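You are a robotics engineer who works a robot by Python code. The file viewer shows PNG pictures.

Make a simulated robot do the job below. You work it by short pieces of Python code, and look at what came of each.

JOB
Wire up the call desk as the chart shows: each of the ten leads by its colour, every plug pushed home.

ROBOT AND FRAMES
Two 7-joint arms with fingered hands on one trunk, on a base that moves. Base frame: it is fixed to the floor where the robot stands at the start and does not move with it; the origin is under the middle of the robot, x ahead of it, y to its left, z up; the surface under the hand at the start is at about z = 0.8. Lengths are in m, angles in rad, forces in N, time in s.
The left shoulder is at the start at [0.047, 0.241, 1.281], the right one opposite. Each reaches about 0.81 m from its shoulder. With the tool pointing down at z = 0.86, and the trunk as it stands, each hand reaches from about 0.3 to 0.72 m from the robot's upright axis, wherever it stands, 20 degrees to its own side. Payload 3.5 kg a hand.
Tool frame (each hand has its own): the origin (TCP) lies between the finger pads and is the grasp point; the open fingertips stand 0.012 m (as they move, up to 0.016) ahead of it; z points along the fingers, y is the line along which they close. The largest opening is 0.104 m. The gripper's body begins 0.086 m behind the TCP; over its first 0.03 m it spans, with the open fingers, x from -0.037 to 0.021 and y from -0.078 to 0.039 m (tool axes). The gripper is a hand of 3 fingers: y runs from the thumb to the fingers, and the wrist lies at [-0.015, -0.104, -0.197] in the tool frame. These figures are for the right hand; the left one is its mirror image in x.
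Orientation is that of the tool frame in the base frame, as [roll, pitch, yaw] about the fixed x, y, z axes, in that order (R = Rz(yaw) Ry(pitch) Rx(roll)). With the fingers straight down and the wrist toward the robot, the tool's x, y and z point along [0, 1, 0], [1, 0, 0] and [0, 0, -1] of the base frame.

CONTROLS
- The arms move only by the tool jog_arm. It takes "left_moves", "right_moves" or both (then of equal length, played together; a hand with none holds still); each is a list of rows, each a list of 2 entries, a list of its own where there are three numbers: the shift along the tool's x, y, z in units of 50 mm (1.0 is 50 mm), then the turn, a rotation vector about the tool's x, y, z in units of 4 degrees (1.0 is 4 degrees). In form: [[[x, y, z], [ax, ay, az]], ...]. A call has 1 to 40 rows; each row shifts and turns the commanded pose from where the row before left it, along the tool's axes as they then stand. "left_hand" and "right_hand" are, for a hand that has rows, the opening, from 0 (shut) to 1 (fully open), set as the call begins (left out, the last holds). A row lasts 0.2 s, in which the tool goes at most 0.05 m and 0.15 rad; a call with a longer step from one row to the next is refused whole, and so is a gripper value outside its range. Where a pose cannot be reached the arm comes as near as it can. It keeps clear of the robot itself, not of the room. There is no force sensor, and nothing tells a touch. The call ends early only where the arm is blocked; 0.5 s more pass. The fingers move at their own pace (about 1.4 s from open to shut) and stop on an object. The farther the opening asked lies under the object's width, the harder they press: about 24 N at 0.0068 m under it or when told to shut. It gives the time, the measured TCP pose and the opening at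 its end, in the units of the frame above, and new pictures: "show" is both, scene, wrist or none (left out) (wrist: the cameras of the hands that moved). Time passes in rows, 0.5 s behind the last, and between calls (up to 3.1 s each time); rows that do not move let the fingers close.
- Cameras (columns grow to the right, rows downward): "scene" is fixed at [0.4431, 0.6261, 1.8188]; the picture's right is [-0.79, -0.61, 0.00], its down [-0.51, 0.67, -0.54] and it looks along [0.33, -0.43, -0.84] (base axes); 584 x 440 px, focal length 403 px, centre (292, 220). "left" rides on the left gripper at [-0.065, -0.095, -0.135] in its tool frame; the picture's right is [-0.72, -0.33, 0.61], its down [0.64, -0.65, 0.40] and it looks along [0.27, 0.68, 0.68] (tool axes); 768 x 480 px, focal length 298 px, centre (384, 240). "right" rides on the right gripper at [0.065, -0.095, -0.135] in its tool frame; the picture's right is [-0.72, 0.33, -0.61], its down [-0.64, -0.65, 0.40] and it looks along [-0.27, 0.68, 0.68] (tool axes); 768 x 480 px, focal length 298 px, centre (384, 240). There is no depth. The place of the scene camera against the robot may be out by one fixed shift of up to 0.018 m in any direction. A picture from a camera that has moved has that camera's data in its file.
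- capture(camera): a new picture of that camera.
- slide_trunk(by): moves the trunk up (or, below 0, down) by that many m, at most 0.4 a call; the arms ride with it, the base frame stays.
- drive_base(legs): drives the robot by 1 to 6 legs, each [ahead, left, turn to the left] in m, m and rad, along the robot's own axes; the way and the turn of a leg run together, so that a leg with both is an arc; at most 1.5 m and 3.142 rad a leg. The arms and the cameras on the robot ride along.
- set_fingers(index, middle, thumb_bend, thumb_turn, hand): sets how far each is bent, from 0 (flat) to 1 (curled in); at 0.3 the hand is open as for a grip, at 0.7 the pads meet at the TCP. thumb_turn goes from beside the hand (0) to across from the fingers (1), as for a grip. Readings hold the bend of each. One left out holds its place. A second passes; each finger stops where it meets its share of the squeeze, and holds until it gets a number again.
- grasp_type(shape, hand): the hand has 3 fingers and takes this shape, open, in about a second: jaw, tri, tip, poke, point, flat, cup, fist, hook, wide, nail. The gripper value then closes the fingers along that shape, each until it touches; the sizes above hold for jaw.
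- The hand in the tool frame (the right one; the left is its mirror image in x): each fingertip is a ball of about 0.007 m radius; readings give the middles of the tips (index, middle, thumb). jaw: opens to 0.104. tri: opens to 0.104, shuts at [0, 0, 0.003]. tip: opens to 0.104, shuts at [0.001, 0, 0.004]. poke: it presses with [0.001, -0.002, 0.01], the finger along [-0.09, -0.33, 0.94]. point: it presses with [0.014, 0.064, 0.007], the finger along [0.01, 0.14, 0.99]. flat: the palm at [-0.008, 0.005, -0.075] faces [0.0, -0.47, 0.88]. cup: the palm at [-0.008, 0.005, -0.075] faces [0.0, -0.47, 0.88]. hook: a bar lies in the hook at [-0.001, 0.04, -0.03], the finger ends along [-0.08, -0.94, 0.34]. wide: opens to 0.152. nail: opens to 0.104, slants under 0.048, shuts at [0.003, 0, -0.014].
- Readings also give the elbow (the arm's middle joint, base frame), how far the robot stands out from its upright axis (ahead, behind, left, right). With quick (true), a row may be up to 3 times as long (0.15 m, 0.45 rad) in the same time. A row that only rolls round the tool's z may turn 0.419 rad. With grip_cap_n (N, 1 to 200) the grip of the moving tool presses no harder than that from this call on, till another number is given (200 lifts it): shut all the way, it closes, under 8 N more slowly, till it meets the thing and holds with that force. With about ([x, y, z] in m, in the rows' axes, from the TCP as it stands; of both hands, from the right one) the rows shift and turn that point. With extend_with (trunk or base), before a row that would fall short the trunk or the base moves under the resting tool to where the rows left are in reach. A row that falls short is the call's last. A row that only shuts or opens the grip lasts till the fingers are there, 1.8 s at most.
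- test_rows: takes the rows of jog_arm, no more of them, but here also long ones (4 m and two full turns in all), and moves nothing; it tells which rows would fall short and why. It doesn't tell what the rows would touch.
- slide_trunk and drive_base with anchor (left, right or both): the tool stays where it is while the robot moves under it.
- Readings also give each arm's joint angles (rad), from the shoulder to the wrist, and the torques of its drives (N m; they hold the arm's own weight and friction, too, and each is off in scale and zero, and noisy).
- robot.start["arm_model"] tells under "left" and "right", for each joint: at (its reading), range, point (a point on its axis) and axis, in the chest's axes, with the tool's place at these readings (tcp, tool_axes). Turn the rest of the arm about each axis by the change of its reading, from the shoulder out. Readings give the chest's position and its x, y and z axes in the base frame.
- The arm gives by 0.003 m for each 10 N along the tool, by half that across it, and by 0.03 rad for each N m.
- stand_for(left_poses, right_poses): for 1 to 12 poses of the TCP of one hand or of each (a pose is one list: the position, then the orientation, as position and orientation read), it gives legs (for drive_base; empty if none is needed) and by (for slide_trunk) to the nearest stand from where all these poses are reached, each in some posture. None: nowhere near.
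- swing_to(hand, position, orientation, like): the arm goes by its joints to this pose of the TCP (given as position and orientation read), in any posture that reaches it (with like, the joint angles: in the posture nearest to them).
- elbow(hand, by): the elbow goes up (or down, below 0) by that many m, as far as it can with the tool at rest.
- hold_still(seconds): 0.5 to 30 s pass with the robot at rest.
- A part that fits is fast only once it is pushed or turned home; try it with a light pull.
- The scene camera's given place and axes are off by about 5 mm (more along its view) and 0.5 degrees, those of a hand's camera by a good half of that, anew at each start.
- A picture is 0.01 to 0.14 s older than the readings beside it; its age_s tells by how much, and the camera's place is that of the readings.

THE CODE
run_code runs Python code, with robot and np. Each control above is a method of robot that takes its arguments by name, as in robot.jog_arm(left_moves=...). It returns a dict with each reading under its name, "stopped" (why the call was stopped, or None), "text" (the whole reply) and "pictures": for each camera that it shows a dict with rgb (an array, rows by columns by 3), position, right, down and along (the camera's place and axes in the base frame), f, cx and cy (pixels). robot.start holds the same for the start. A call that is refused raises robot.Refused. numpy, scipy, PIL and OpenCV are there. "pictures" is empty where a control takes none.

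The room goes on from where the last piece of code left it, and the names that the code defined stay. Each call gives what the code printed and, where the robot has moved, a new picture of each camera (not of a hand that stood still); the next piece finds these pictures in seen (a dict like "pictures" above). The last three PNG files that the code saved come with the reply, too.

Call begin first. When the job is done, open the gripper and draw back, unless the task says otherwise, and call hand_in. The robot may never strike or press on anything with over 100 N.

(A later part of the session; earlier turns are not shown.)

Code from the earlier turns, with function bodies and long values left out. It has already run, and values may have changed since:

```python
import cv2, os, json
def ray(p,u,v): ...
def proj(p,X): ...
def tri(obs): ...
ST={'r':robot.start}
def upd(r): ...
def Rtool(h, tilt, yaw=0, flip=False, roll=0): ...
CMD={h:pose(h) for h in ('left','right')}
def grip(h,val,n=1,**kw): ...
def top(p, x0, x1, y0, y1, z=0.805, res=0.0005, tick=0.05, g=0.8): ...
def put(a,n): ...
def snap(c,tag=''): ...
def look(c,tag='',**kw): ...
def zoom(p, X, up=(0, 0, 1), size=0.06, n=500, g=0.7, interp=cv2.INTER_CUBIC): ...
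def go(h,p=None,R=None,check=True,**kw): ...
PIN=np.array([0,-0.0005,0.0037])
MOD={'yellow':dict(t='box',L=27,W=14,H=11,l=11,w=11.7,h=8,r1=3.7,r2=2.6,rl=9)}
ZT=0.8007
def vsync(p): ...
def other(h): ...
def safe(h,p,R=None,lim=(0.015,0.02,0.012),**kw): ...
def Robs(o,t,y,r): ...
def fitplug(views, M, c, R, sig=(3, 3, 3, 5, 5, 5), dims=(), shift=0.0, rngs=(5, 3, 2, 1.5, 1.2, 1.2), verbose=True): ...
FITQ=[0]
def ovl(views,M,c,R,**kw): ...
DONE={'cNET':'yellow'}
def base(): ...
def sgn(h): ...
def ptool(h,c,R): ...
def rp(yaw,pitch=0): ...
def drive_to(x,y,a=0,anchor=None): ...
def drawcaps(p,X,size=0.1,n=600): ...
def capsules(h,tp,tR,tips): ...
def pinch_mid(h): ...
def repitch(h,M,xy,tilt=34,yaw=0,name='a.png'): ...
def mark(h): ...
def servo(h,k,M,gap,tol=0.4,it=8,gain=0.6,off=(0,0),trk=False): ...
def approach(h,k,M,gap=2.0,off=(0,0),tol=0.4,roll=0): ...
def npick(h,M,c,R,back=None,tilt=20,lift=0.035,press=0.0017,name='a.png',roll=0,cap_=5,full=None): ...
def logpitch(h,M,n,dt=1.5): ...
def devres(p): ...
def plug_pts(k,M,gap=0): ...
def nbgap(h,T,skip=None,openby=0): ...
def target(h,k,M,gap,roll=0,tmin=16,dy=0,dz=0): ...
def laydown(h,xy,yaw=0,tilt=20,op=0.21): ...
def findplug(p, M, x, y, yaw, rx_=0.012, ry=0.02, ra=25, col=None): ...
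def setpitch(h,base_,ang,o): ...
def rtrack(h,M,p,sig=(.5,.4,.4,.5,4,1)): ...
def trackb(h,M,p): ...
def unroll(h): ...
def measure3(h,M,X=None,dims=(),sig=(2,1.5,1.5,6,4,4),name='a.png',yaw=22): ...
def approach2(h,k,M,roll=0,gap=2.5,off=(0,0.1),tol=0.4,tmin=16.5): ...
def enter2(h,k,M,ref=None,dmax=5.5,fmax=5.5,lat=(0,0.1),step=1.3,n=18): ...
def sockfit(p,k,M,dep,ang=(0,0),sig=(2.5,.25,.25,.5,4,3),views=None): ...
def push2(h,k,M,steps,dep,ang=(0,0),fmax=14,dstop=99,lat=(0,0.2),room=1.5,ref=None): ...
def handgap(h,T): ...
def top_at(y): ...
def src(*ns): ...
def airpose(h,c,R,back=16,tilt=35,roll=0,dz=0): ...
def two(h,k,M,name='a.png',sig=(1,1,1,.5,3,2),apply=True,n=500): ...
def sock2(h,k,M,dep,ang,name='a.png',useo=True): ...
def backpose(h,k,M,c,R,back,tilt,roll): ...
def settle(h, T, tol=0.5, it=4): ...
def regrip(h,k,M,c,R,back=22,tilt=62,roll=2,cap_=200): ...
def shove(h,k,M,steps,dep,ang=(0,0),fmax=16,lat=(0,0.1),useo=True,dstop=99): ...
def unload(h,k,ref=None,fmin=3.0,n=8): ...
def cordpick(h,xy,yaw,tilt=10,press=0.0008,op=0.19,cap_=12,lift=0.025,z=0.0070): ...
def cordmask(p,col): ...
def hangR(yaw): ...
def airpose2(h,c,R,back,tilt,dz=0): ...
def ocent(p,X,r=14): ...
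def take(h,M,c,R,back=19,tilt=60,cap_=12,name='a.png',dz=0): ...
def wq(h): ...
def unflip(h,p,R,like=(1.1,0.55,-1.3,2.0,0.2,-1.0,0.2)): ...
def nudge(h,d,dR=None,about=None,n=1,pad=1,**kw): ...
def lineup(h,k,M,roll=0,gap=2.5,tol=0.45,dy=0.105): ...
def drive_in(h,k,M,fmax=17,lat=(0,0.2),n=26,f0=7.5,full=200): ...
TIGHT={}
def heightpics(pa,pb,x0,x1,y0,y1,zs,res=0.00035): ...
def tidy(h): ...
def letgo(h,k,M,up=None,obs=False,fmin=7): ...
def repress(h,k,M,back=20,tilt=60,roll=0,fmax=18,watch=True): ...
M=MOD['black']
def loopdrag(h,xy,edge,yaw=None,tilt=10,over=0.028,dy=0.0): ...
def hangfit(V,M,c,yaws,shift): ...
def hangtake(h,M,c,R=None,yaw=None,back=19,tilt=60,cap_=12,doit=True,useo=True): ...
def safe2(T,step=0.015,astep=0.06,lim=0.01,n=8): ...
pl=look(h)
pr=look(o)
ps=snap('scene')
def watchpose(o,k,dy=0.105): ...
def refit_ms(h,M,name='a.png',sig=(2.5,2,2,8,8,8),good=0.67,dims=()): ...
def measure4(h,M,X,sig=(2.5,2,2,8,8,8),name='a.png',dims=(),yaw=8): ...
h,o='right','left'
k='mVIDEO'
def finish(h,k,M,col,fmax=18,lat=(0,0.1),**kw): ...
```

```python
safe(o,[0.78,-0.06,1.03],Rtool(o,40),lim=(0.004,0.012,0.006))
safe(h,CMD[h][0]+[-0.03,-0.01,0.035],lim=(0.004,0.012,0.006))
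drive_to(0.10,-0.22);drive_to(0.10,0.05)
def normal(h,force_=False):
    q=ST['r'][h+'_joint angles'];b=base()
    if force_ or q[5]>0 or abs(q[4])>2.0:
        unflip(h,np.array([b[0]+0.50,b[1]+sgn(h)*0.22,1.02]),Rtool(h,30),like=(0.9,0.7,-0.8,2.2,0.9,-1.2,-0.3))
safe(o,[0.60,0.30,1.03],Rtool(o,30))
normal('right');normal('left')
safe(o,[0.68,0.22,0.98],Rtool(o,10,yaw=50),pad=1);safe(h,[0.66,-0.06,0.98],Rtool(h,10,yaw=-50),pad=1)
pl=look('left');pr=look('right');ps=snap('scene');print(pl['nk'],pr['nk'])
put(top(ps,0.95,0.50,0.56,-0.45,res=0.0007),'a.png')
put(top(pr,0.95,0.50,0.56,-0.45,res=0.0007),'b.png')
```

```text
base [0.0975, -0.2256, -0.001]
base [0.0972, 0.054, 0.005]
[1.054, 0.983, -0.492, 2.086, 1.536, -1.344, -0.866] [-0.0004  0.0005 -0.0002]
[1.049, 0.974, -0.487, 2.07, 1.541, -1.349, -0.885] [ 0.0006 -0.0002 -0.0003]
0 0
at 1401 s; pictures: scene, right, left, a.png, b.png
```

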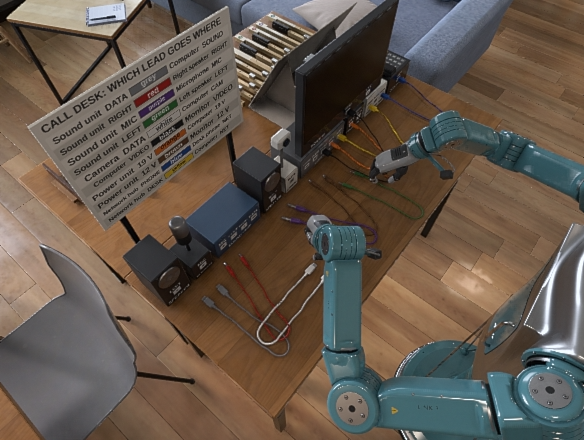

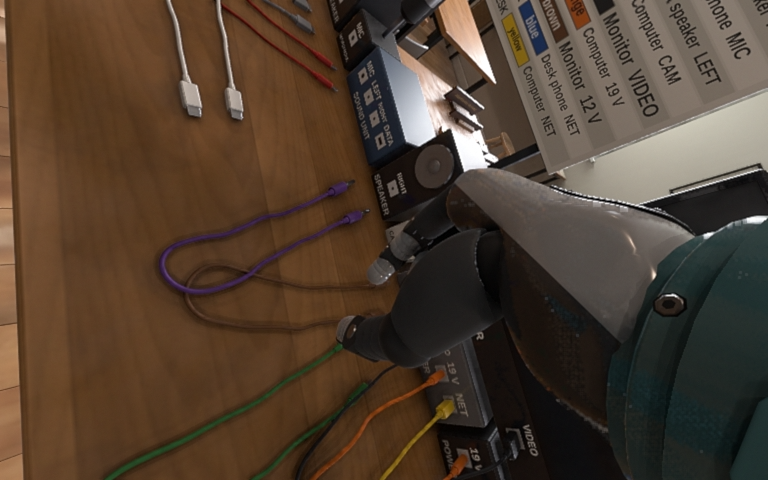

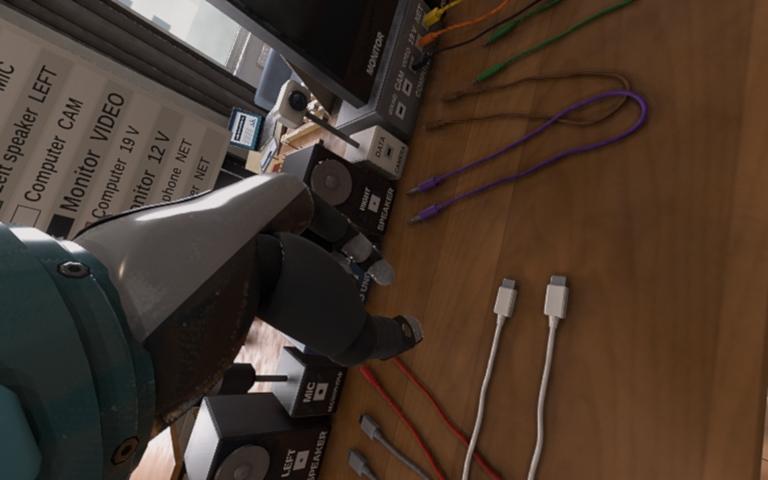

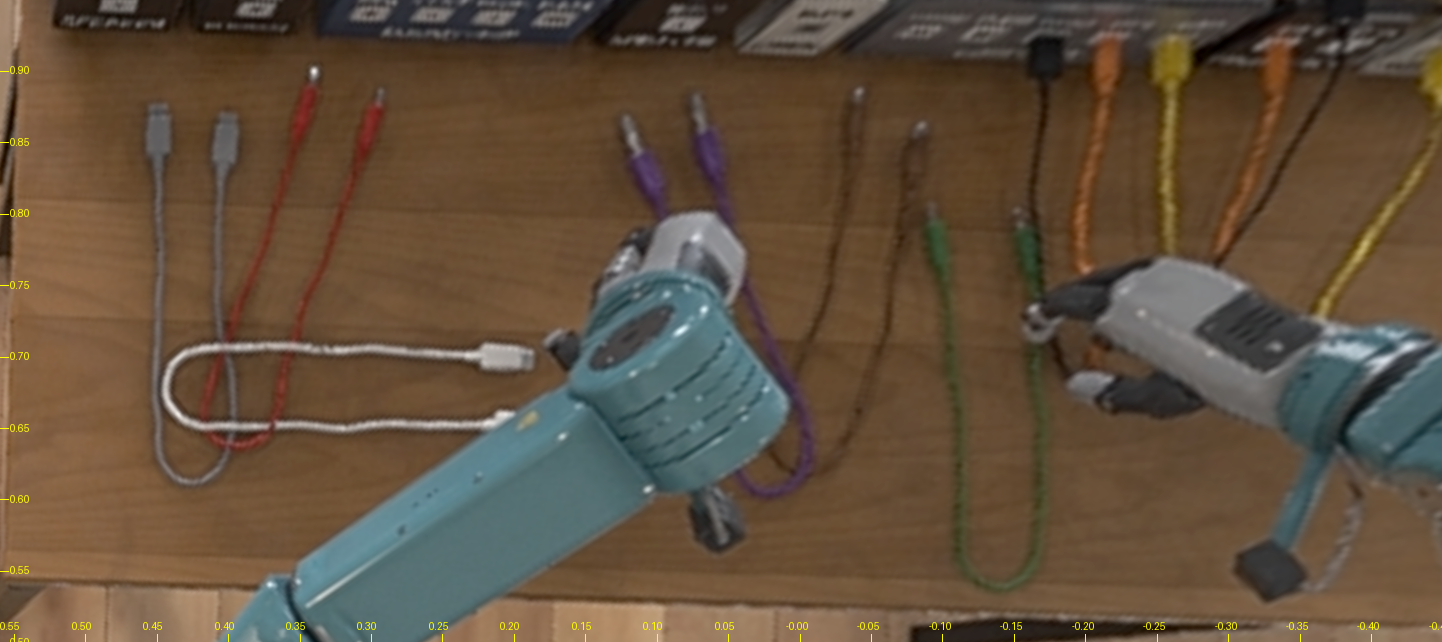

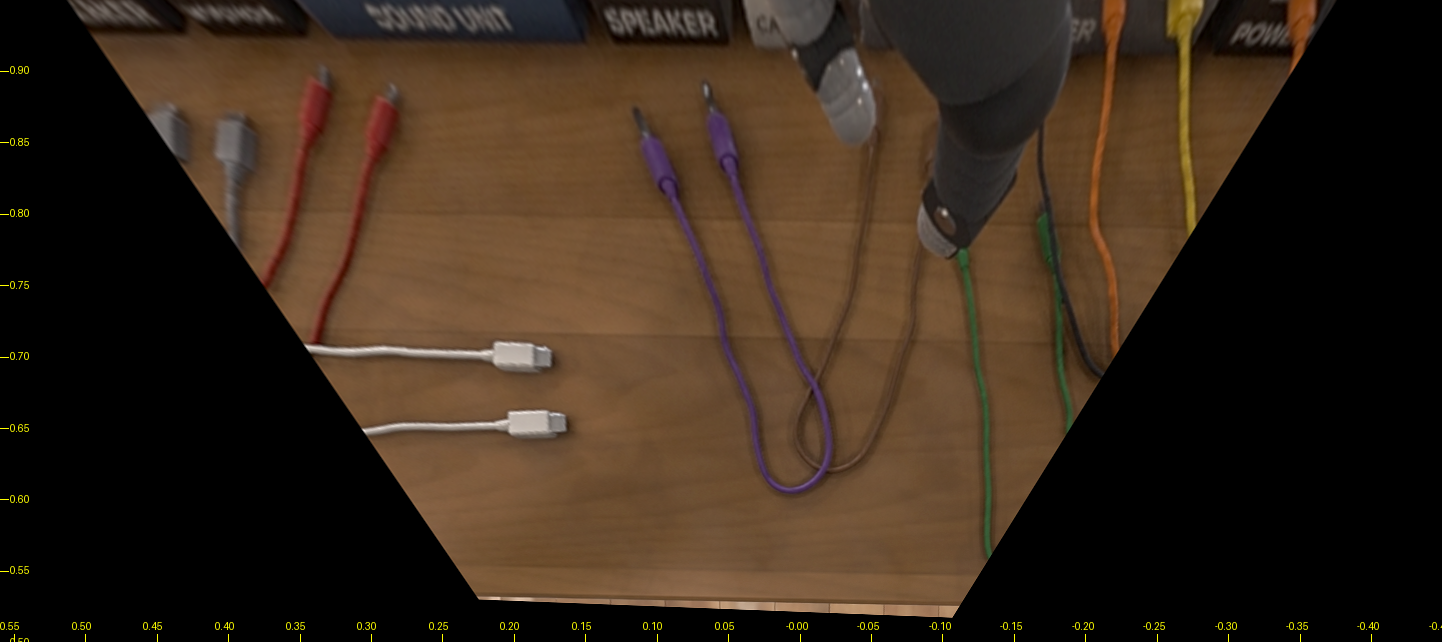

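```python
safe(h,[0.62,-0.17,0.96],Rtool(h,10,yaw=-70))
Rg=Rtool(o,15,yaw=0)
safe(o,[0.63,0.035,0.85],Rg,grip=0.2,pad=1);p=look(o);print(p['nk'])
put(top(p,0.72,0.56,0.12,-0.08,z=ZT+0.003,res=0.0003,tick=0.02),'a.png')
```

```text
0
at 1404 s; pictures: scene, right, left, a.png
```

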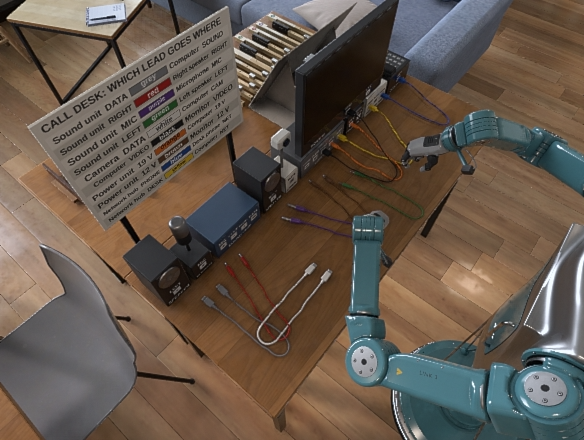

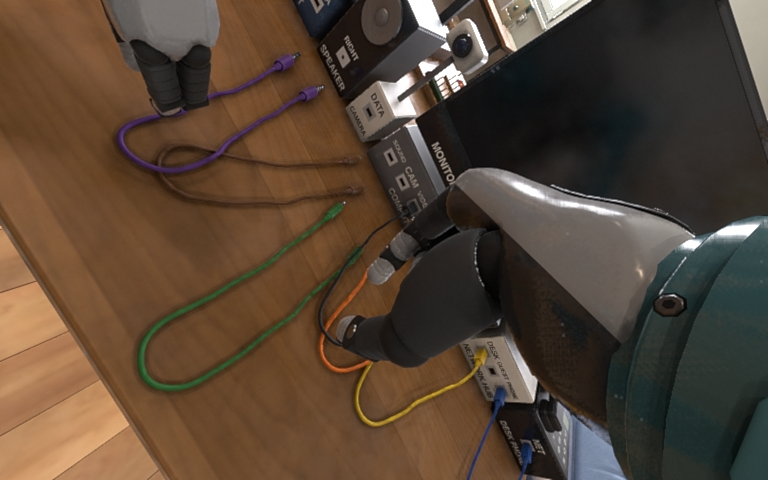

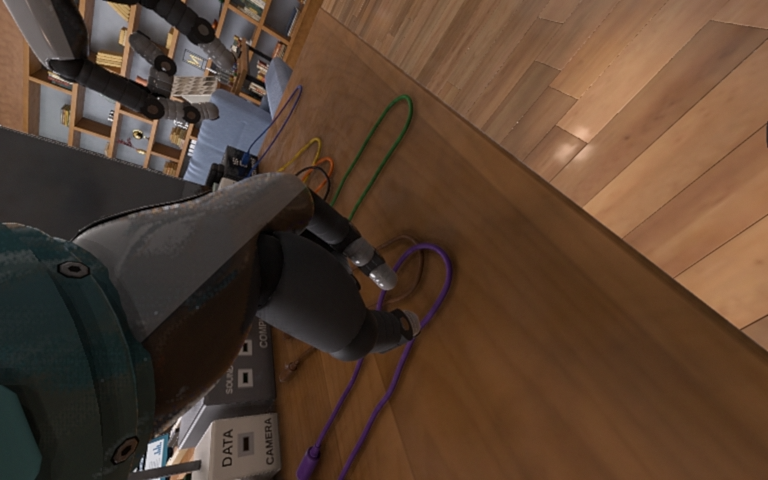

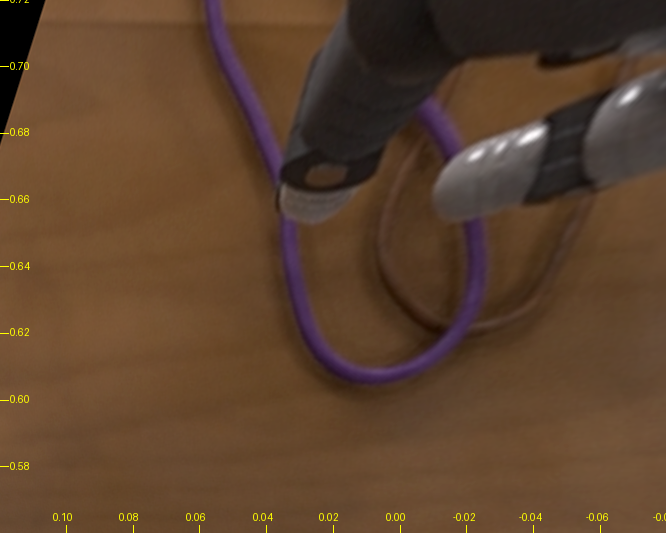

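```python
P=np.array([0.636,0.0185+0.0174,ZT+0.0086])-Rg@PIN
go(o,P+[0,0,0.004],step=0.008,pad=1);go(o,P,step=0.002,pad=1)
go(o,P+[-0.012,0.075,0],step=0.006,pad=1)
go(o,CMD[o][0]+[0,-0.006,0.05],step=0.012)
safe(o,[0.66,0.17,0.95],Robs(o,30,0,0))
safe(h,[0.62,-0.04,0.88],Rtool(h,10,yaw=-88),pad=1);p=look(h)
put(top(p,0.76,0.50,0.14,-0.16,z=ZT+0.003,res=0.0004,tick=0.02),'a.png')
```

```text
at 1414 s; pictures: scene, right, left, a.png
```

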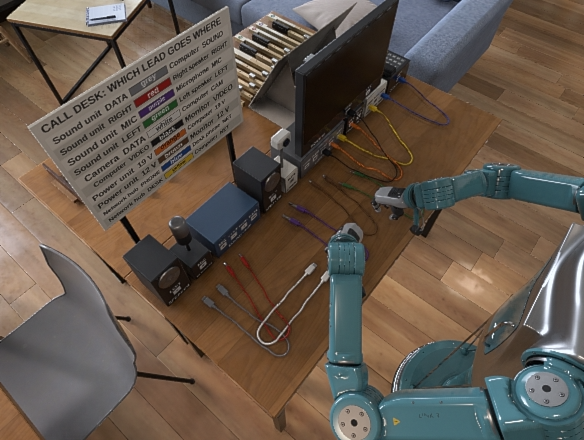

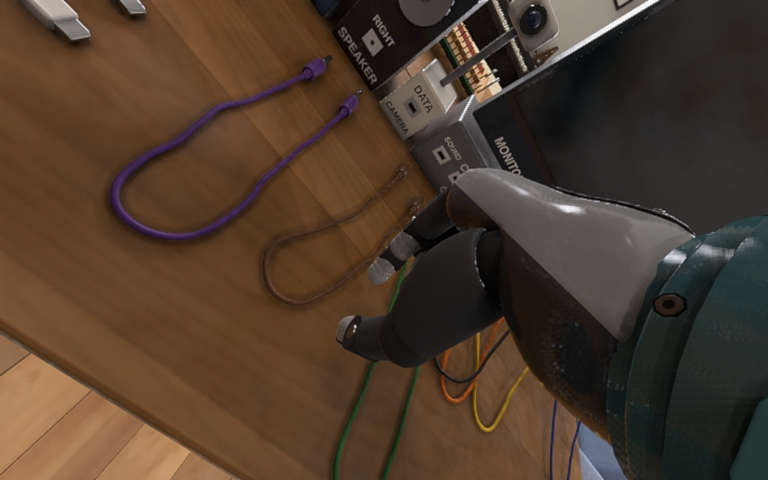

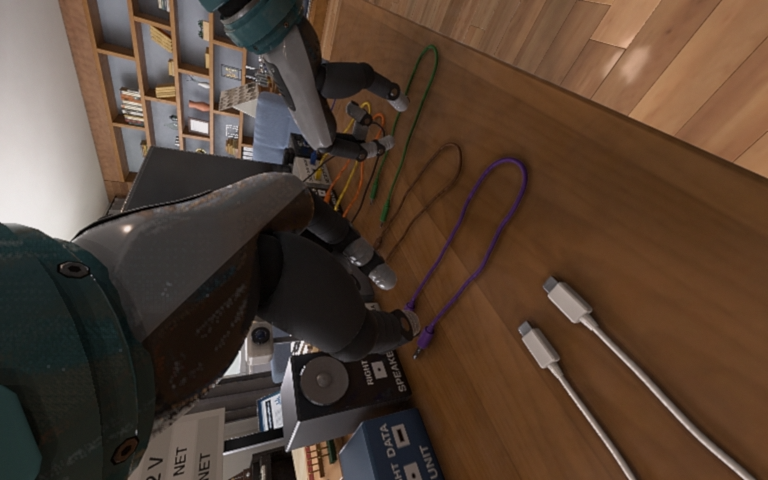

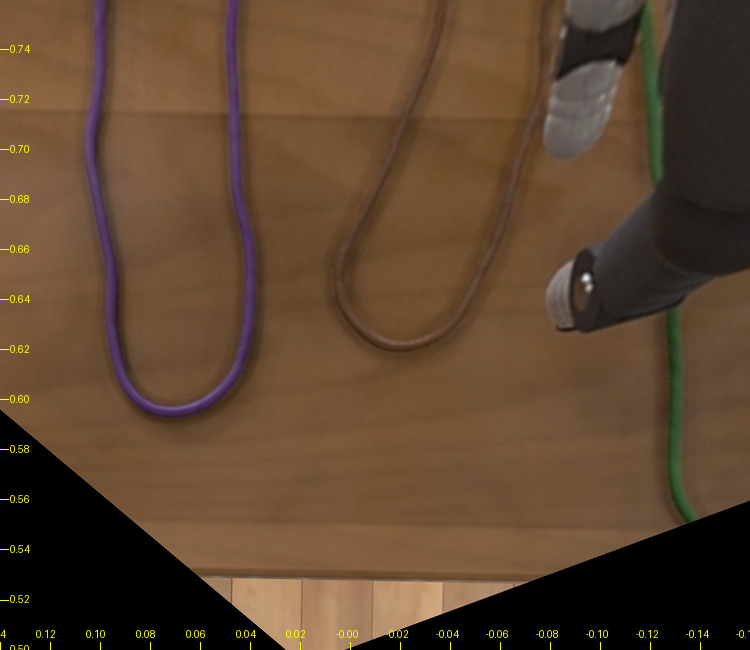

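```python
def looppick(h,xy,edge,dy=0.0,**kw):
    loopdrag(h,xy,edge,dy=dy,over=0.031,**kw)
    go(h,CMD[h][0]+[-0.002,0,-0.001],step=0.003)
    grip(h,0,n=5,grip_cap_n=12);p1=look(h)
    go(h,CMD[h][0]+[-0.008,0.0,0.025],step=0.006,pad=1);p2=look(h);t=ST['r'][h+'_fingertips'];print(wq(h),'span %.1f'%((t[0][1]-t[2][1])*1e3))
    put(np.hstack([zoom(q,q['tool'][0],size=0.08,n=450)['rgb'] for q in (p1,p2)]),'b.png')
looppick('right',(0.621,-0.020),0.529,dy=0.005)
```

```text
h [7.2 7.9] [ 0.4  0.5 -1.3] 0
(0.0, [0.0018, 0.0071, 0.0044], [0.0009, -0.0057, 0.0052]) span 12.8
at 1428 s; pictures: scene, right, a.png, b.png
```

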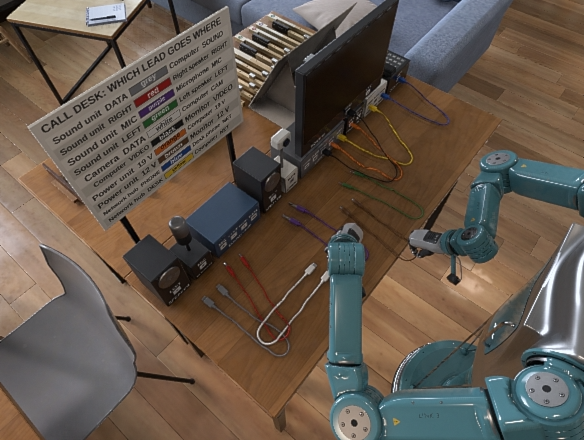

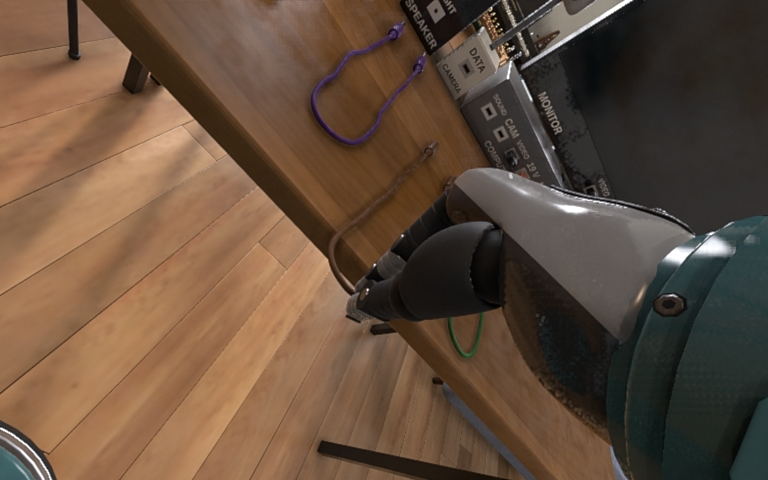

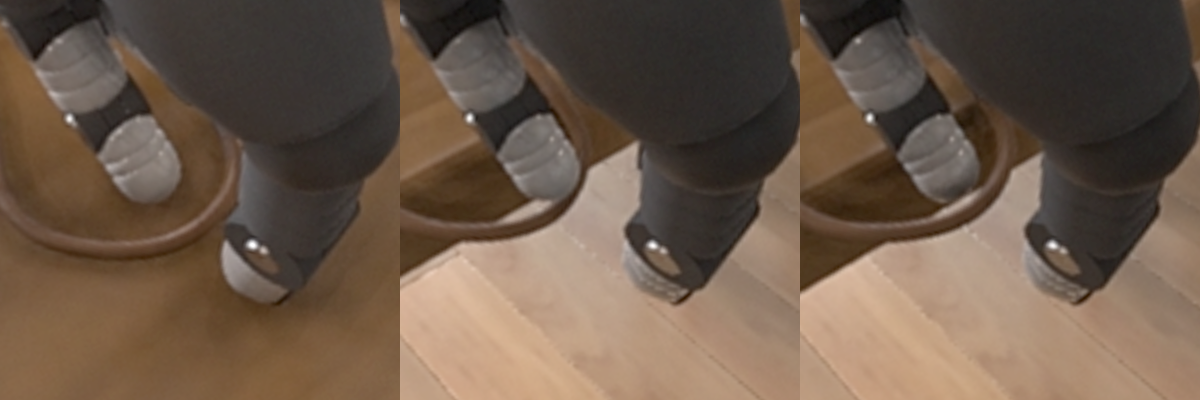

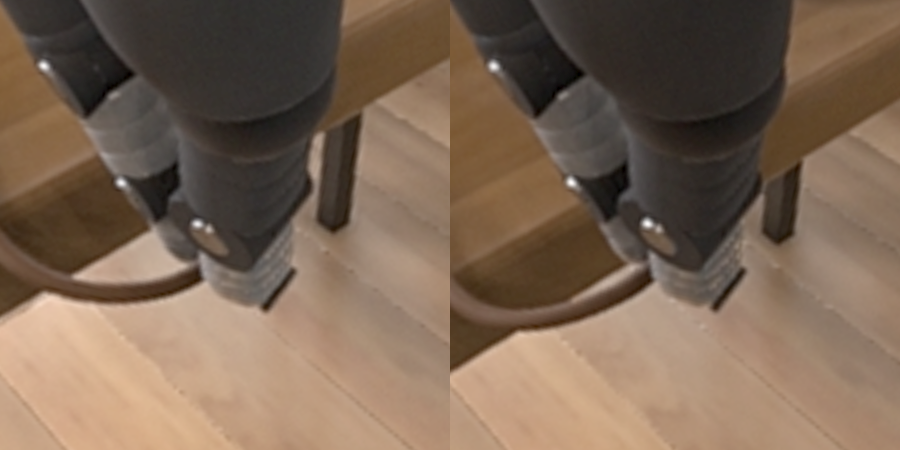

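```python
h,o='right','left'
safe(o,[0.60,0.27,0.99],Robs(o,30,0,0))
go(h,[0.52,-0.025,0.92],step=0.01);go(h,[0.58,-0.03,1.04],step=0.01);print(wq(h))
go(h,[0.60,-0.03,1.18],step=0.012,pad=1);print(wq(h),ST['r']['right_joint angles'])
t=ST['r'][h+'_fingertips']
if t[0][1]-t[2][1]>0.0098:
    safe(h,[0.55,-0.02,1.18],Rtool(h,20,yaw=-55),step=0.012,astep=0.06)
    drive_to(0.10,-0.36);drive_to(0.24,-0.365);print(CMD[h][0],wq(h))
    safe(o,[0.74,-0.25,0.95],Robs(o,30,15,0),pad=2);upd(robot.hold_still(seconds=3))
    pl=look(o);pr=look(h);print(pl['nk'],ST['r']['right_joint angles'])
    put(zoom(pl,CMD[h][0]-[0,0,0.26],size=0.14,n=600,g=0.55)['rgb'],'a.png')
```

```text
(0.0, [0.0018, 0.0071, 0.0044], [0.0009, -0.0057, 0.0052])
(0.0, [0.0018, 0.0071, 0.0044], [0.0009, -0.0057, 0.0052]) [2.321, 0.379, -1.491, 1.696, 1.468, -1.765, 1.199]
base [0.0986, -0.3582, -0.006]
base [0.2385, -0.3663, -0.008]
[ 0.6912 -0.4416  1.1794] (0.0, [0.0018, 0.0071, 0.0044], [0.0009, -0.0057, 0.0052])
16 [2.299, 0.496, -1.377, 1.967, 1.501, -1.616, 0.771]
at 1450 s; pictures: scene, right, left, a.png
```

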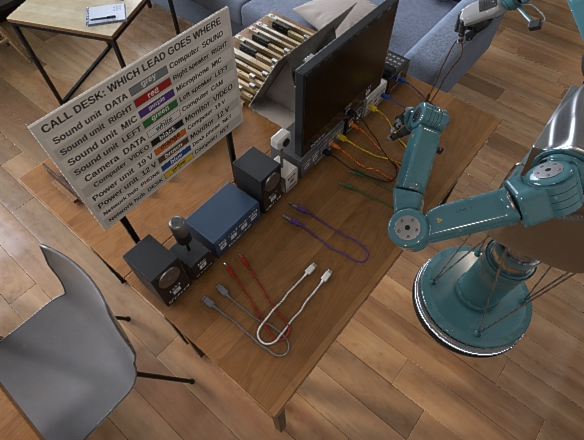

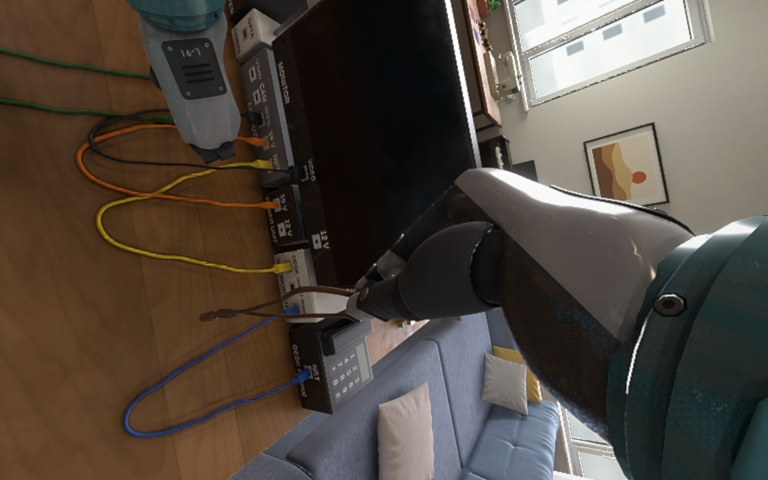

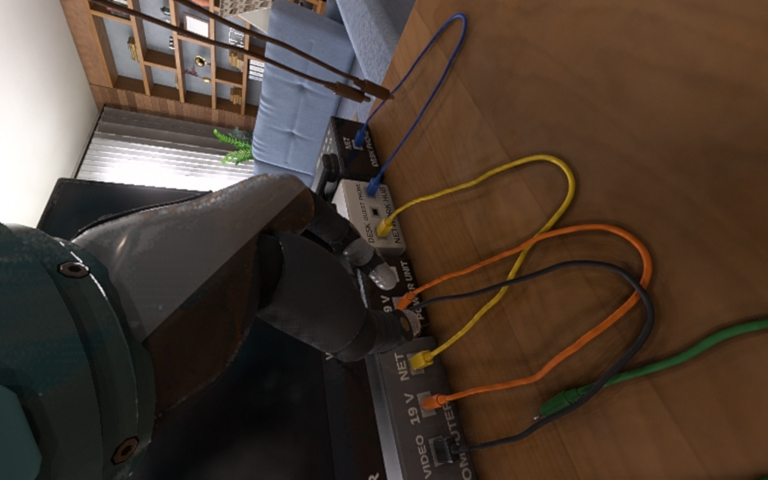

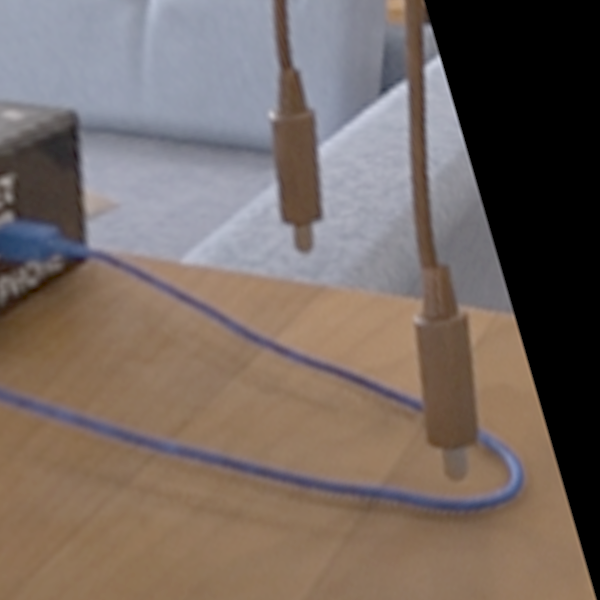

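```python
h,o='left','right';M=MOD['brown']
c,e=tri([(pl,388,96),(pr,202,318)]);print(c,e)
m,c,R=fitplug([pl,pr],M,c,hangR(85),sig=(3,3,3,.5,3,3),shift=[0,1.0],rngs=(5,4,3,2,1.5,1.2))
put(ovl([pl,pr],M,c,R,n=450,g=0.55),'a.png')
```

```text
[ 0.724  -0.4628  0.903 ] [0.0009788285734687193, 0.0009788285734686033]
fit c [ 0.722  -0.46    0.9047] rpy [-17.9  87.6  67.1] n 171 q 0.16 sd [0.7 0.7 1.  0.  2.1 1.8] {} sh [0.  0.6]
at 1450 s; pictures: a.png
```

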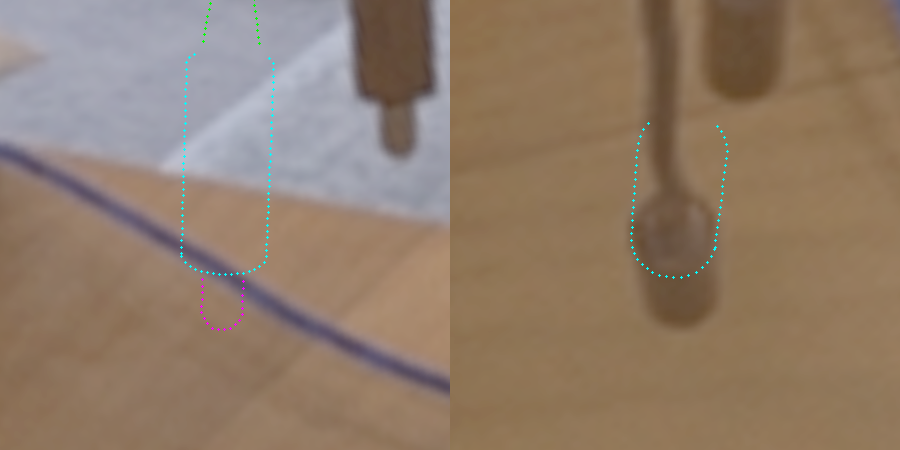

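```python
ims=[]
for i in range(3):
    upd(robot.hold_still(seconds=2.3));pl=look(h);ims.append(cv2.resize(pl['rgb'][30:130,310:430],None,fx=4,fy=4,interpolation=cv2.INTER_CUBIC))
pr=look(o);put(np.hstack(ims),'a.png');put(cv2.resize(pr['rgb'][270:350,170:290],None,fx=6,fy=6,interpolation=cv2.INTER_CUBIC),'b.png')
```

```text
at 1462 s; pictures: scene, a.png, b.png
```

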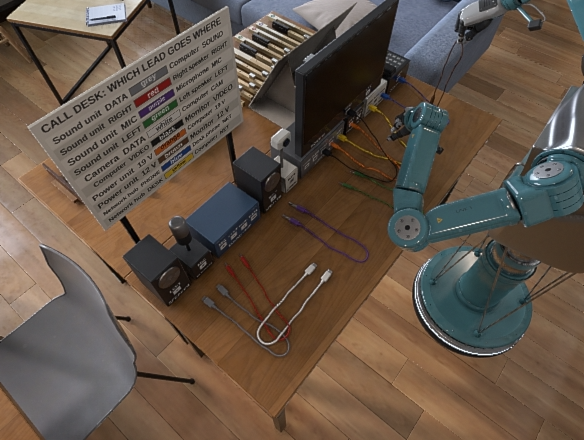

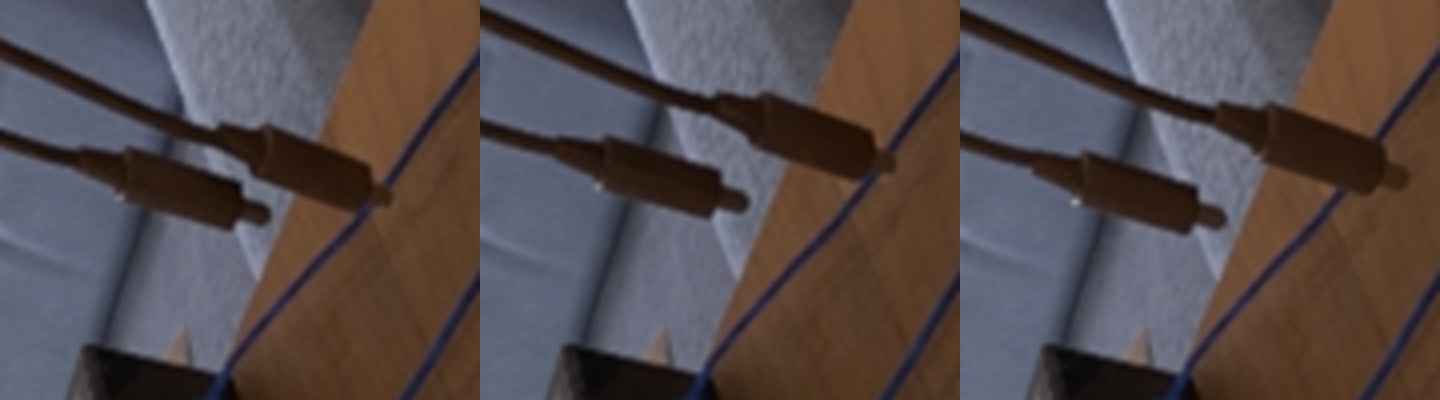

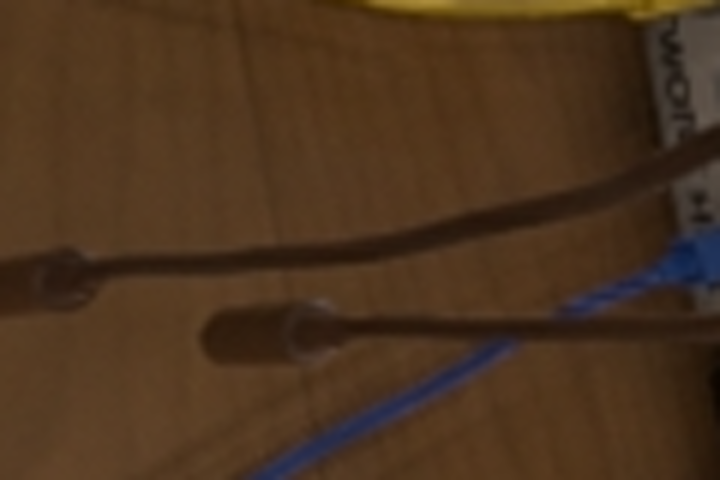

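```python
def calm(h,X,tmax=90,r=28):
    t0=ST['r']['clock']
    while True:
        A=[]
        for dt in(0.5,0.75,0.8):
            upd(robot.hold_still(seconds=dt));p=snap(h);u=proj(p,X).astype(int);A.append(cv2.GaussianBlur(p['rgb'][max(0,u[1]-r):u[1]+r,max(0,u[0]-r):u[0]+r].astype(np.float32),(0,0),1.0))
        d=max(np.percentile(np.abs(a-b).max(2),99.5) for a,b in((A[0],A[1]),(A[1],A[2]),(A[0],A[2])));print('  t %.0f change %.1f'%(ST['r']['clock']-t0,d))
        if d<5 or ST['r']['clock']-t0>tmax:return d
        upd(robot.hold_still(seconds=8))
calm(h,np.array([0.68,-0.43,0.91]))
pl=look(h);pr=look(o)
put(np.hstack([cv2.resize(pl['rgb'][30:130,320:440],None,fx=5,fy=5,interpolation=cv2.INTER_CUBIC),cv2.resize(pr['rgb'][270:370,140:260],None,fx=5,fy=5,interpolation=cv2.INTER_CUBIC)]),'a.png')
```

```text
t 6 change 59.6
  t 17 change 12.1
  t 27 change 4.8
at 1488 s; pictures: scene, a.png
```

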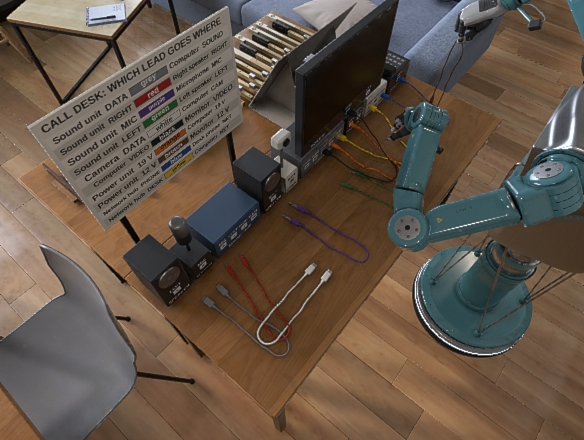

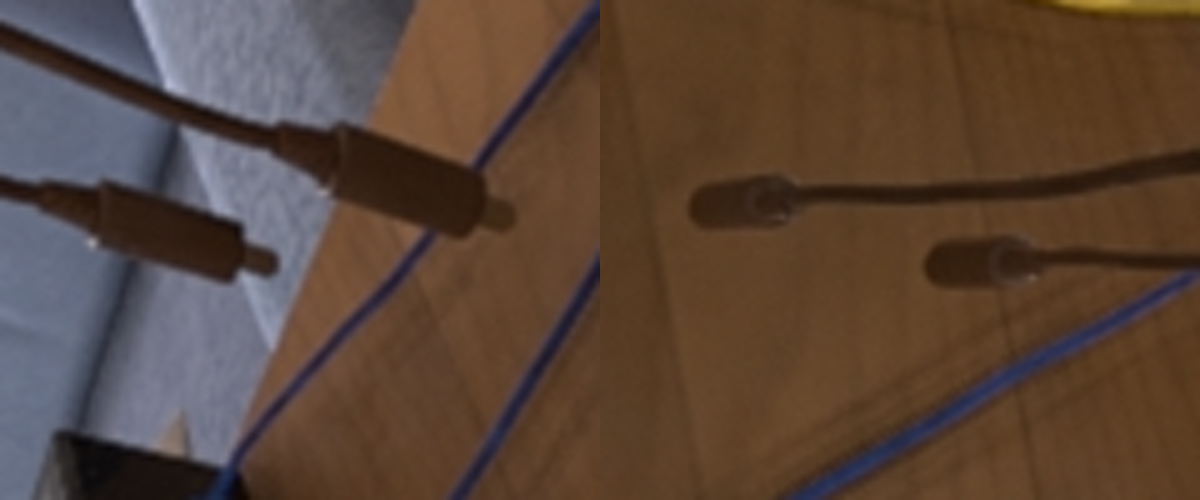

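```python
def hangtake(h,M,c,R=None,yaw=None,back=20,tilt=58,cap_=12,doit=True,extra=(),esh=()):
    o=other(h);s=sgn(h);rs=6 if M['t']=='box' else .5;W=list(extra);sh=list(esh)
    if R is None:R=hangR(yaw if yaw is not None else s*82)
    if W:m,c,R=fitplug(W,M,c,R,sig=(3,3,3,rs,3,3),shift=[0]+sh[1:],rngs=(5,4,3,2,1.5,1.2))
    T=airpose2(h,c,R,back,tilt);side=R[:,2]
    safe(h,T[0]+side*0.05+[0,0,0.005],T[1],grip=(M['W']+11)/104,lim=(0.008,0.012,0.01),pad=3)
    p=look(h);vsync(p)
    m,c,R=fitplug([p]+W,M,c,R,sig=(2,3,3,rs,2,2),shift=[0]+sh,rngs=(5,4,3,2,1.5,1.2));T=airpose2(h,c,R,back,tilt)
    safe(h,T[0]+side*0.022+[0,0,-0.012],T[1],step=0.008,pad=2,lim=(0.008,0.012,0.006));p2=look(h)
    if p2['nk']>=8:vsync(p2)
    m,c,R=fitplug([p2,p]+W,M,c,R,sig=(2,2,2,rs,2,2),shift=[0,0.3]+sh,rngs=(4,3,2,1.5,1.2));q=FITQ[0]
    put(ovl([p2,p]+W,M,c,R,n=360,g=0.6),'b.png');print('nk',p['nk'],p2['nk'],'q',ST['r'][h+'_joint angles'])
    if q>0.42 and doit:take(h,M,c,R,back,tilt,cap_)
    else:print('NOT TAKEN')
    return c,R
c,e=tri([(pl,320+474/5,30+206/5),(pr,140+108/5,270+207/5)]);print(c,e)
c,R=hangtake(h,M,c,yaw=85,extra=[pl,pr],esh=[0.5,1.2])
```

```text
[ 0.6871 -0.443   0.8987] [0.00039673606421977887, 0.0003967360642199317]
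fit c [ 0.6883 -0.4445  0.8988] rpy [-147.1   89.1  -62.1] n 181 q 0.75 sd [0.6 0.5 1.  0.  0.8 0.5] {} sh [0.  0.9]
fit c [ 0.6882 -0.443   0.8991] rpy [-139.7   89.1  -54.7] n 297 q 0.71 sd [0.6 0.3 0.2 0.  0.5 0.4] {} sh [0.  0.5 0.6]
fit c [ 0.6881 -0.4427  0.8992] rpy [-135.6   89.1  -50.6] n 421 q 0.73 sd [0.5 0.3 0.2 0.  0.3 0.4] {} sh [0.  0.1 0.5 0.9]
nk 19 23 q [0.723, 0.204, -0.815, 2.154, 0.34, -1.51, 1.183]
err [-0.15 -0.28 -0.26] 14
w 0.0076 [-0.0026, 0.0082, 0.0042] [-0.0003, -0.0123, 0.0021]
at 1500 s; pictures: scene, left, b.png, a.png
```

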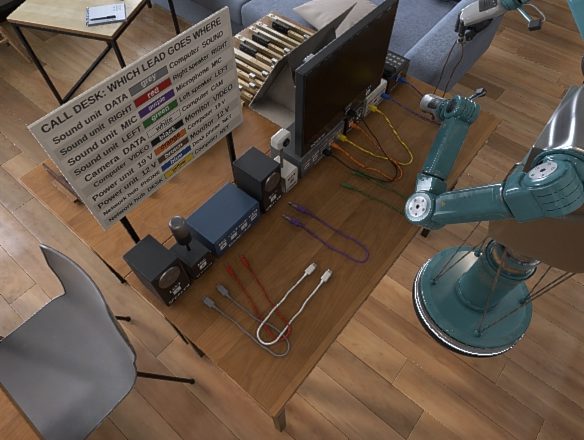

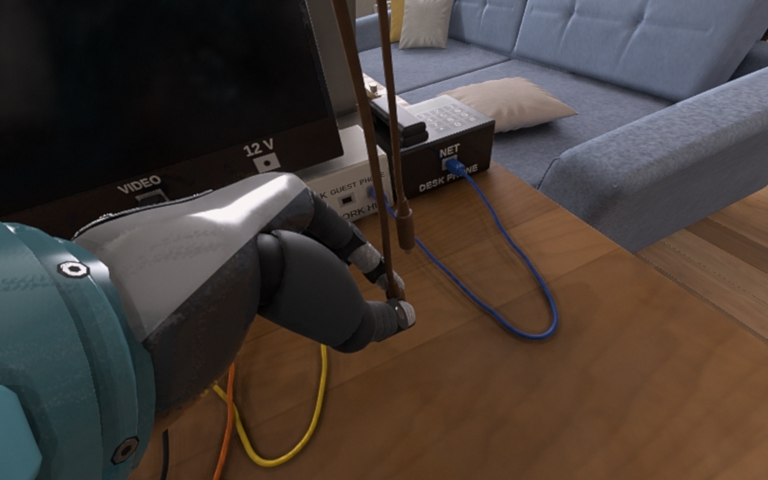

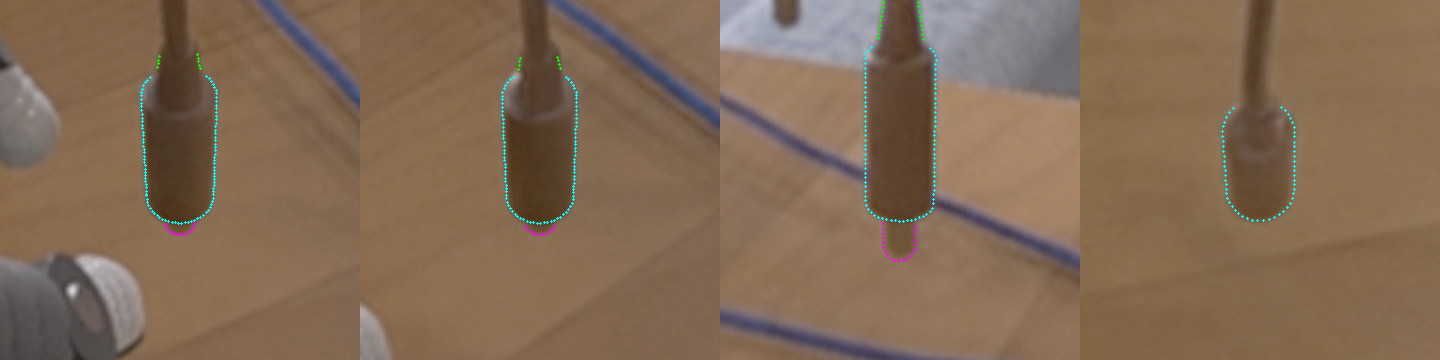

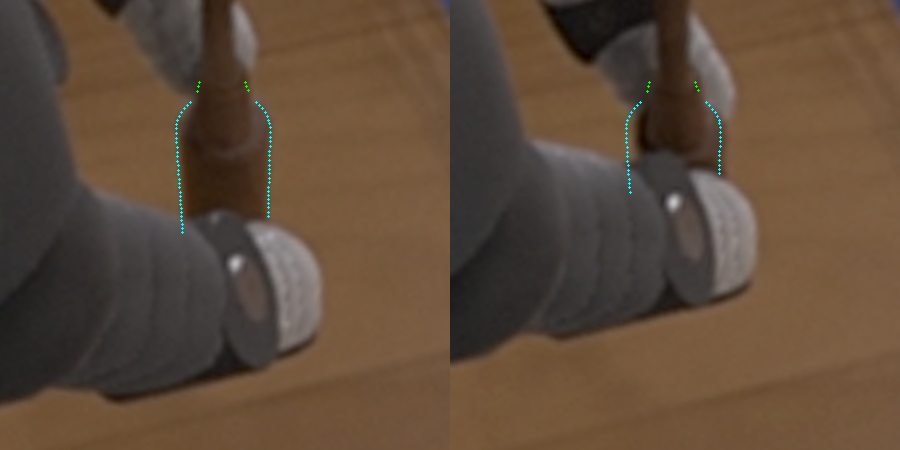

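```python
def handup(h,zA=1.345,yawA=25,oy=None):
    o=other(h);b=base();s=sgn(h);y0=b[1]
    def P(x,y,z):return [x+b[0]-0.238,y0+s*y,z]
    Ro=CMD[o][1]
    safe2({h:ptool(h,P(0.70,0.01,0.99),rp(s*78,65)),o:(P(0.69,-0.11,1.18),Ro)},step=0.012,astep=0.05)
    safe2({h:ptool(h,P(0.72,0.06,1.17),rp(s*45,20)),o:(P(0.68,-0.13,1.19),Robs(o,25,25,0))},step=0.012,astep=0.05);print(wq(h))
    safe2({h:ptool(h,P(0.735,0.01,zA),rp(s*yawA,-5)),o:(P(0.685,-0.085,1.17),Robs(o,25,15,-20))},step=0.012,astep=0.05)
    grip(o,0.35,n=4,grip_cap_n=200)
    safe(o,P(0.685,-0.19,1.16),step=0.015)
    safe(o,P(0.735,-0.16,0.935),Robs(o,35,12,0),grip=0.22,pad=3)
    X=np.array(P(0.675,-0.02,0.89));calm(o,X,r=40);pr=look(o);print(wq(h),ST['r'][o+'_joint angles'],pr['nk'])
    zc=zoom(pr,X,size=0.16,n=640,g=0.55);put(zc['rgb'],'a.png');return pr,zc
pr,zc=handup(h)
```

```text
(0.0077, [-0.0012, 0.0091, 0.0038], [-0.0003, -0.0116, 0.0025])
  t 3 change 56.7
  t 14 change 63.9
  t 24 change 15.8
  t 34 change 6.2
  t 44 change 10.8
  t 54 change 20.4
  t 64 change 14.2
  t 75 change 12.2
  t 85 change 20.2
  t 95 change 15.7
(0.0069, [-0.0012, 0.0083, 0.0035], [-0.0009, -0.0123, 0.0022]) [1.47, 1.056, -1.408, 2.278, 0.927, -0.871, -0.187] 14
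at 1613 s; pictures: scene, right, left, a.png
```

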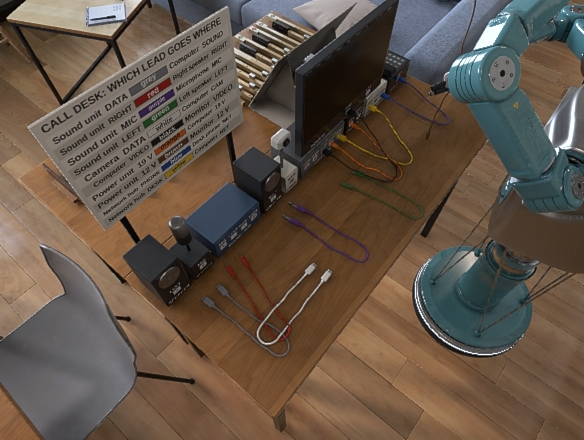

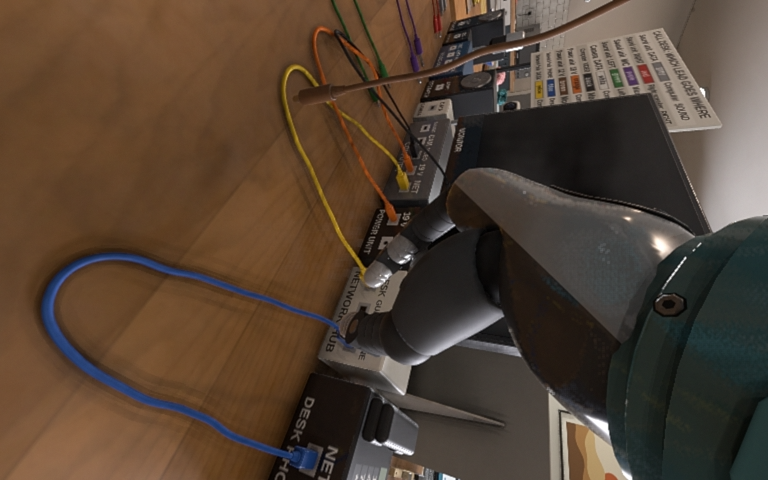

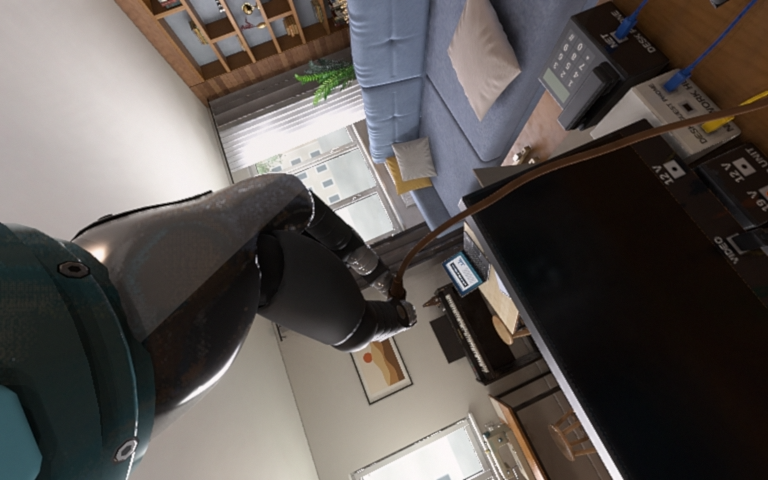

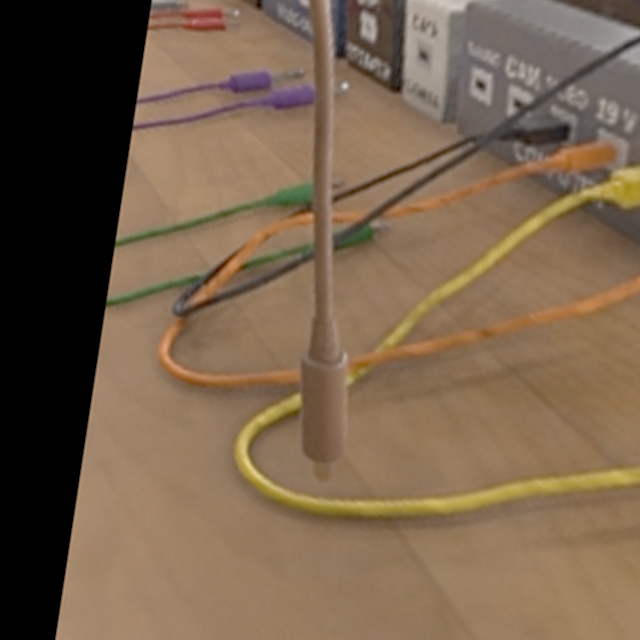

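```python
def guess(zc,u,v,X):
    o_,d=ray(zc,u,v);n=np.array([d[0],d[1],0]);return o_+d*((np.array(X)-o_)@n)/(d@n)
def hangloc(p,M,c,yaw,span=0.025):
    d=c-p['position'];d/=np.linalg.norm(d);best=None;rs=10 if M['t']=='box' else .5
    for t in np.arange(-span,span+1e-4,0.0083):
      for y in (np.atleast_1d(yaw)):
        m,c1,R1=fitplug([p],M,c+d*t,hangR(y),sig=(4,4,4,rs,2,2),rngs=(5,4,3,2,1.5,1.2),verbose=False)
        if best is None or FITQ[0]>best[0]:best=(FITQ[0],c1,R1)
    print('hang at',np.round(best[1],4),'yaw %.0f'%np.degrees(np.arctan2(best[2][1,2],best[2][0,2])),'q %.2f'%best[0]);FITQ[0]=best[0];return best[1],best[2]
h,o='right','left'
c,R=hangloc(pr,M,guess(zc,324,455,[0.675,-0.38,0.89]),-85)
c,R=hangtake(h,M,c,R,extra=[pr],esh=[0.5]);print(wq(o))
```

```text
hang at [ 0.6723 -0.3981  0.8591] yaw -85 q 0.53
fit c [ 0.6724 -0.3977  0.8589] rpy [146.1  88.1  61.1] n 133 q 0.54 sd [1.3 0.8 1.5 0.  1.7 1. ] {} sh [0.]
fit c [ 0.673  -0.3959  0.8578] rpy [143.7  88.1  58.7] n 247 q 0.31 sd [0.9 0.7 0.6 0.  1.2 0.8] {} sh [0.  0.2]
fit c [ 0.6739 -0.3925  0.8545] rpy [120.7  89.1  35.7] n 374 q 0.41 sd [0.6 0.4 0.2 0.  0.4 0.5] {} sh [0.  0.1 0.7]
nk 22 32 q [0.939, 0.822, -1.171, 2.295, 0.492, -1.037, 1.529]
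NOT TAKEN
(0.007, [-0.0012, 0.0083, 0.0035], [-0.0004, -0.0118, 0.0028])
at 1618 s; pictures: scene, right, b.png
```

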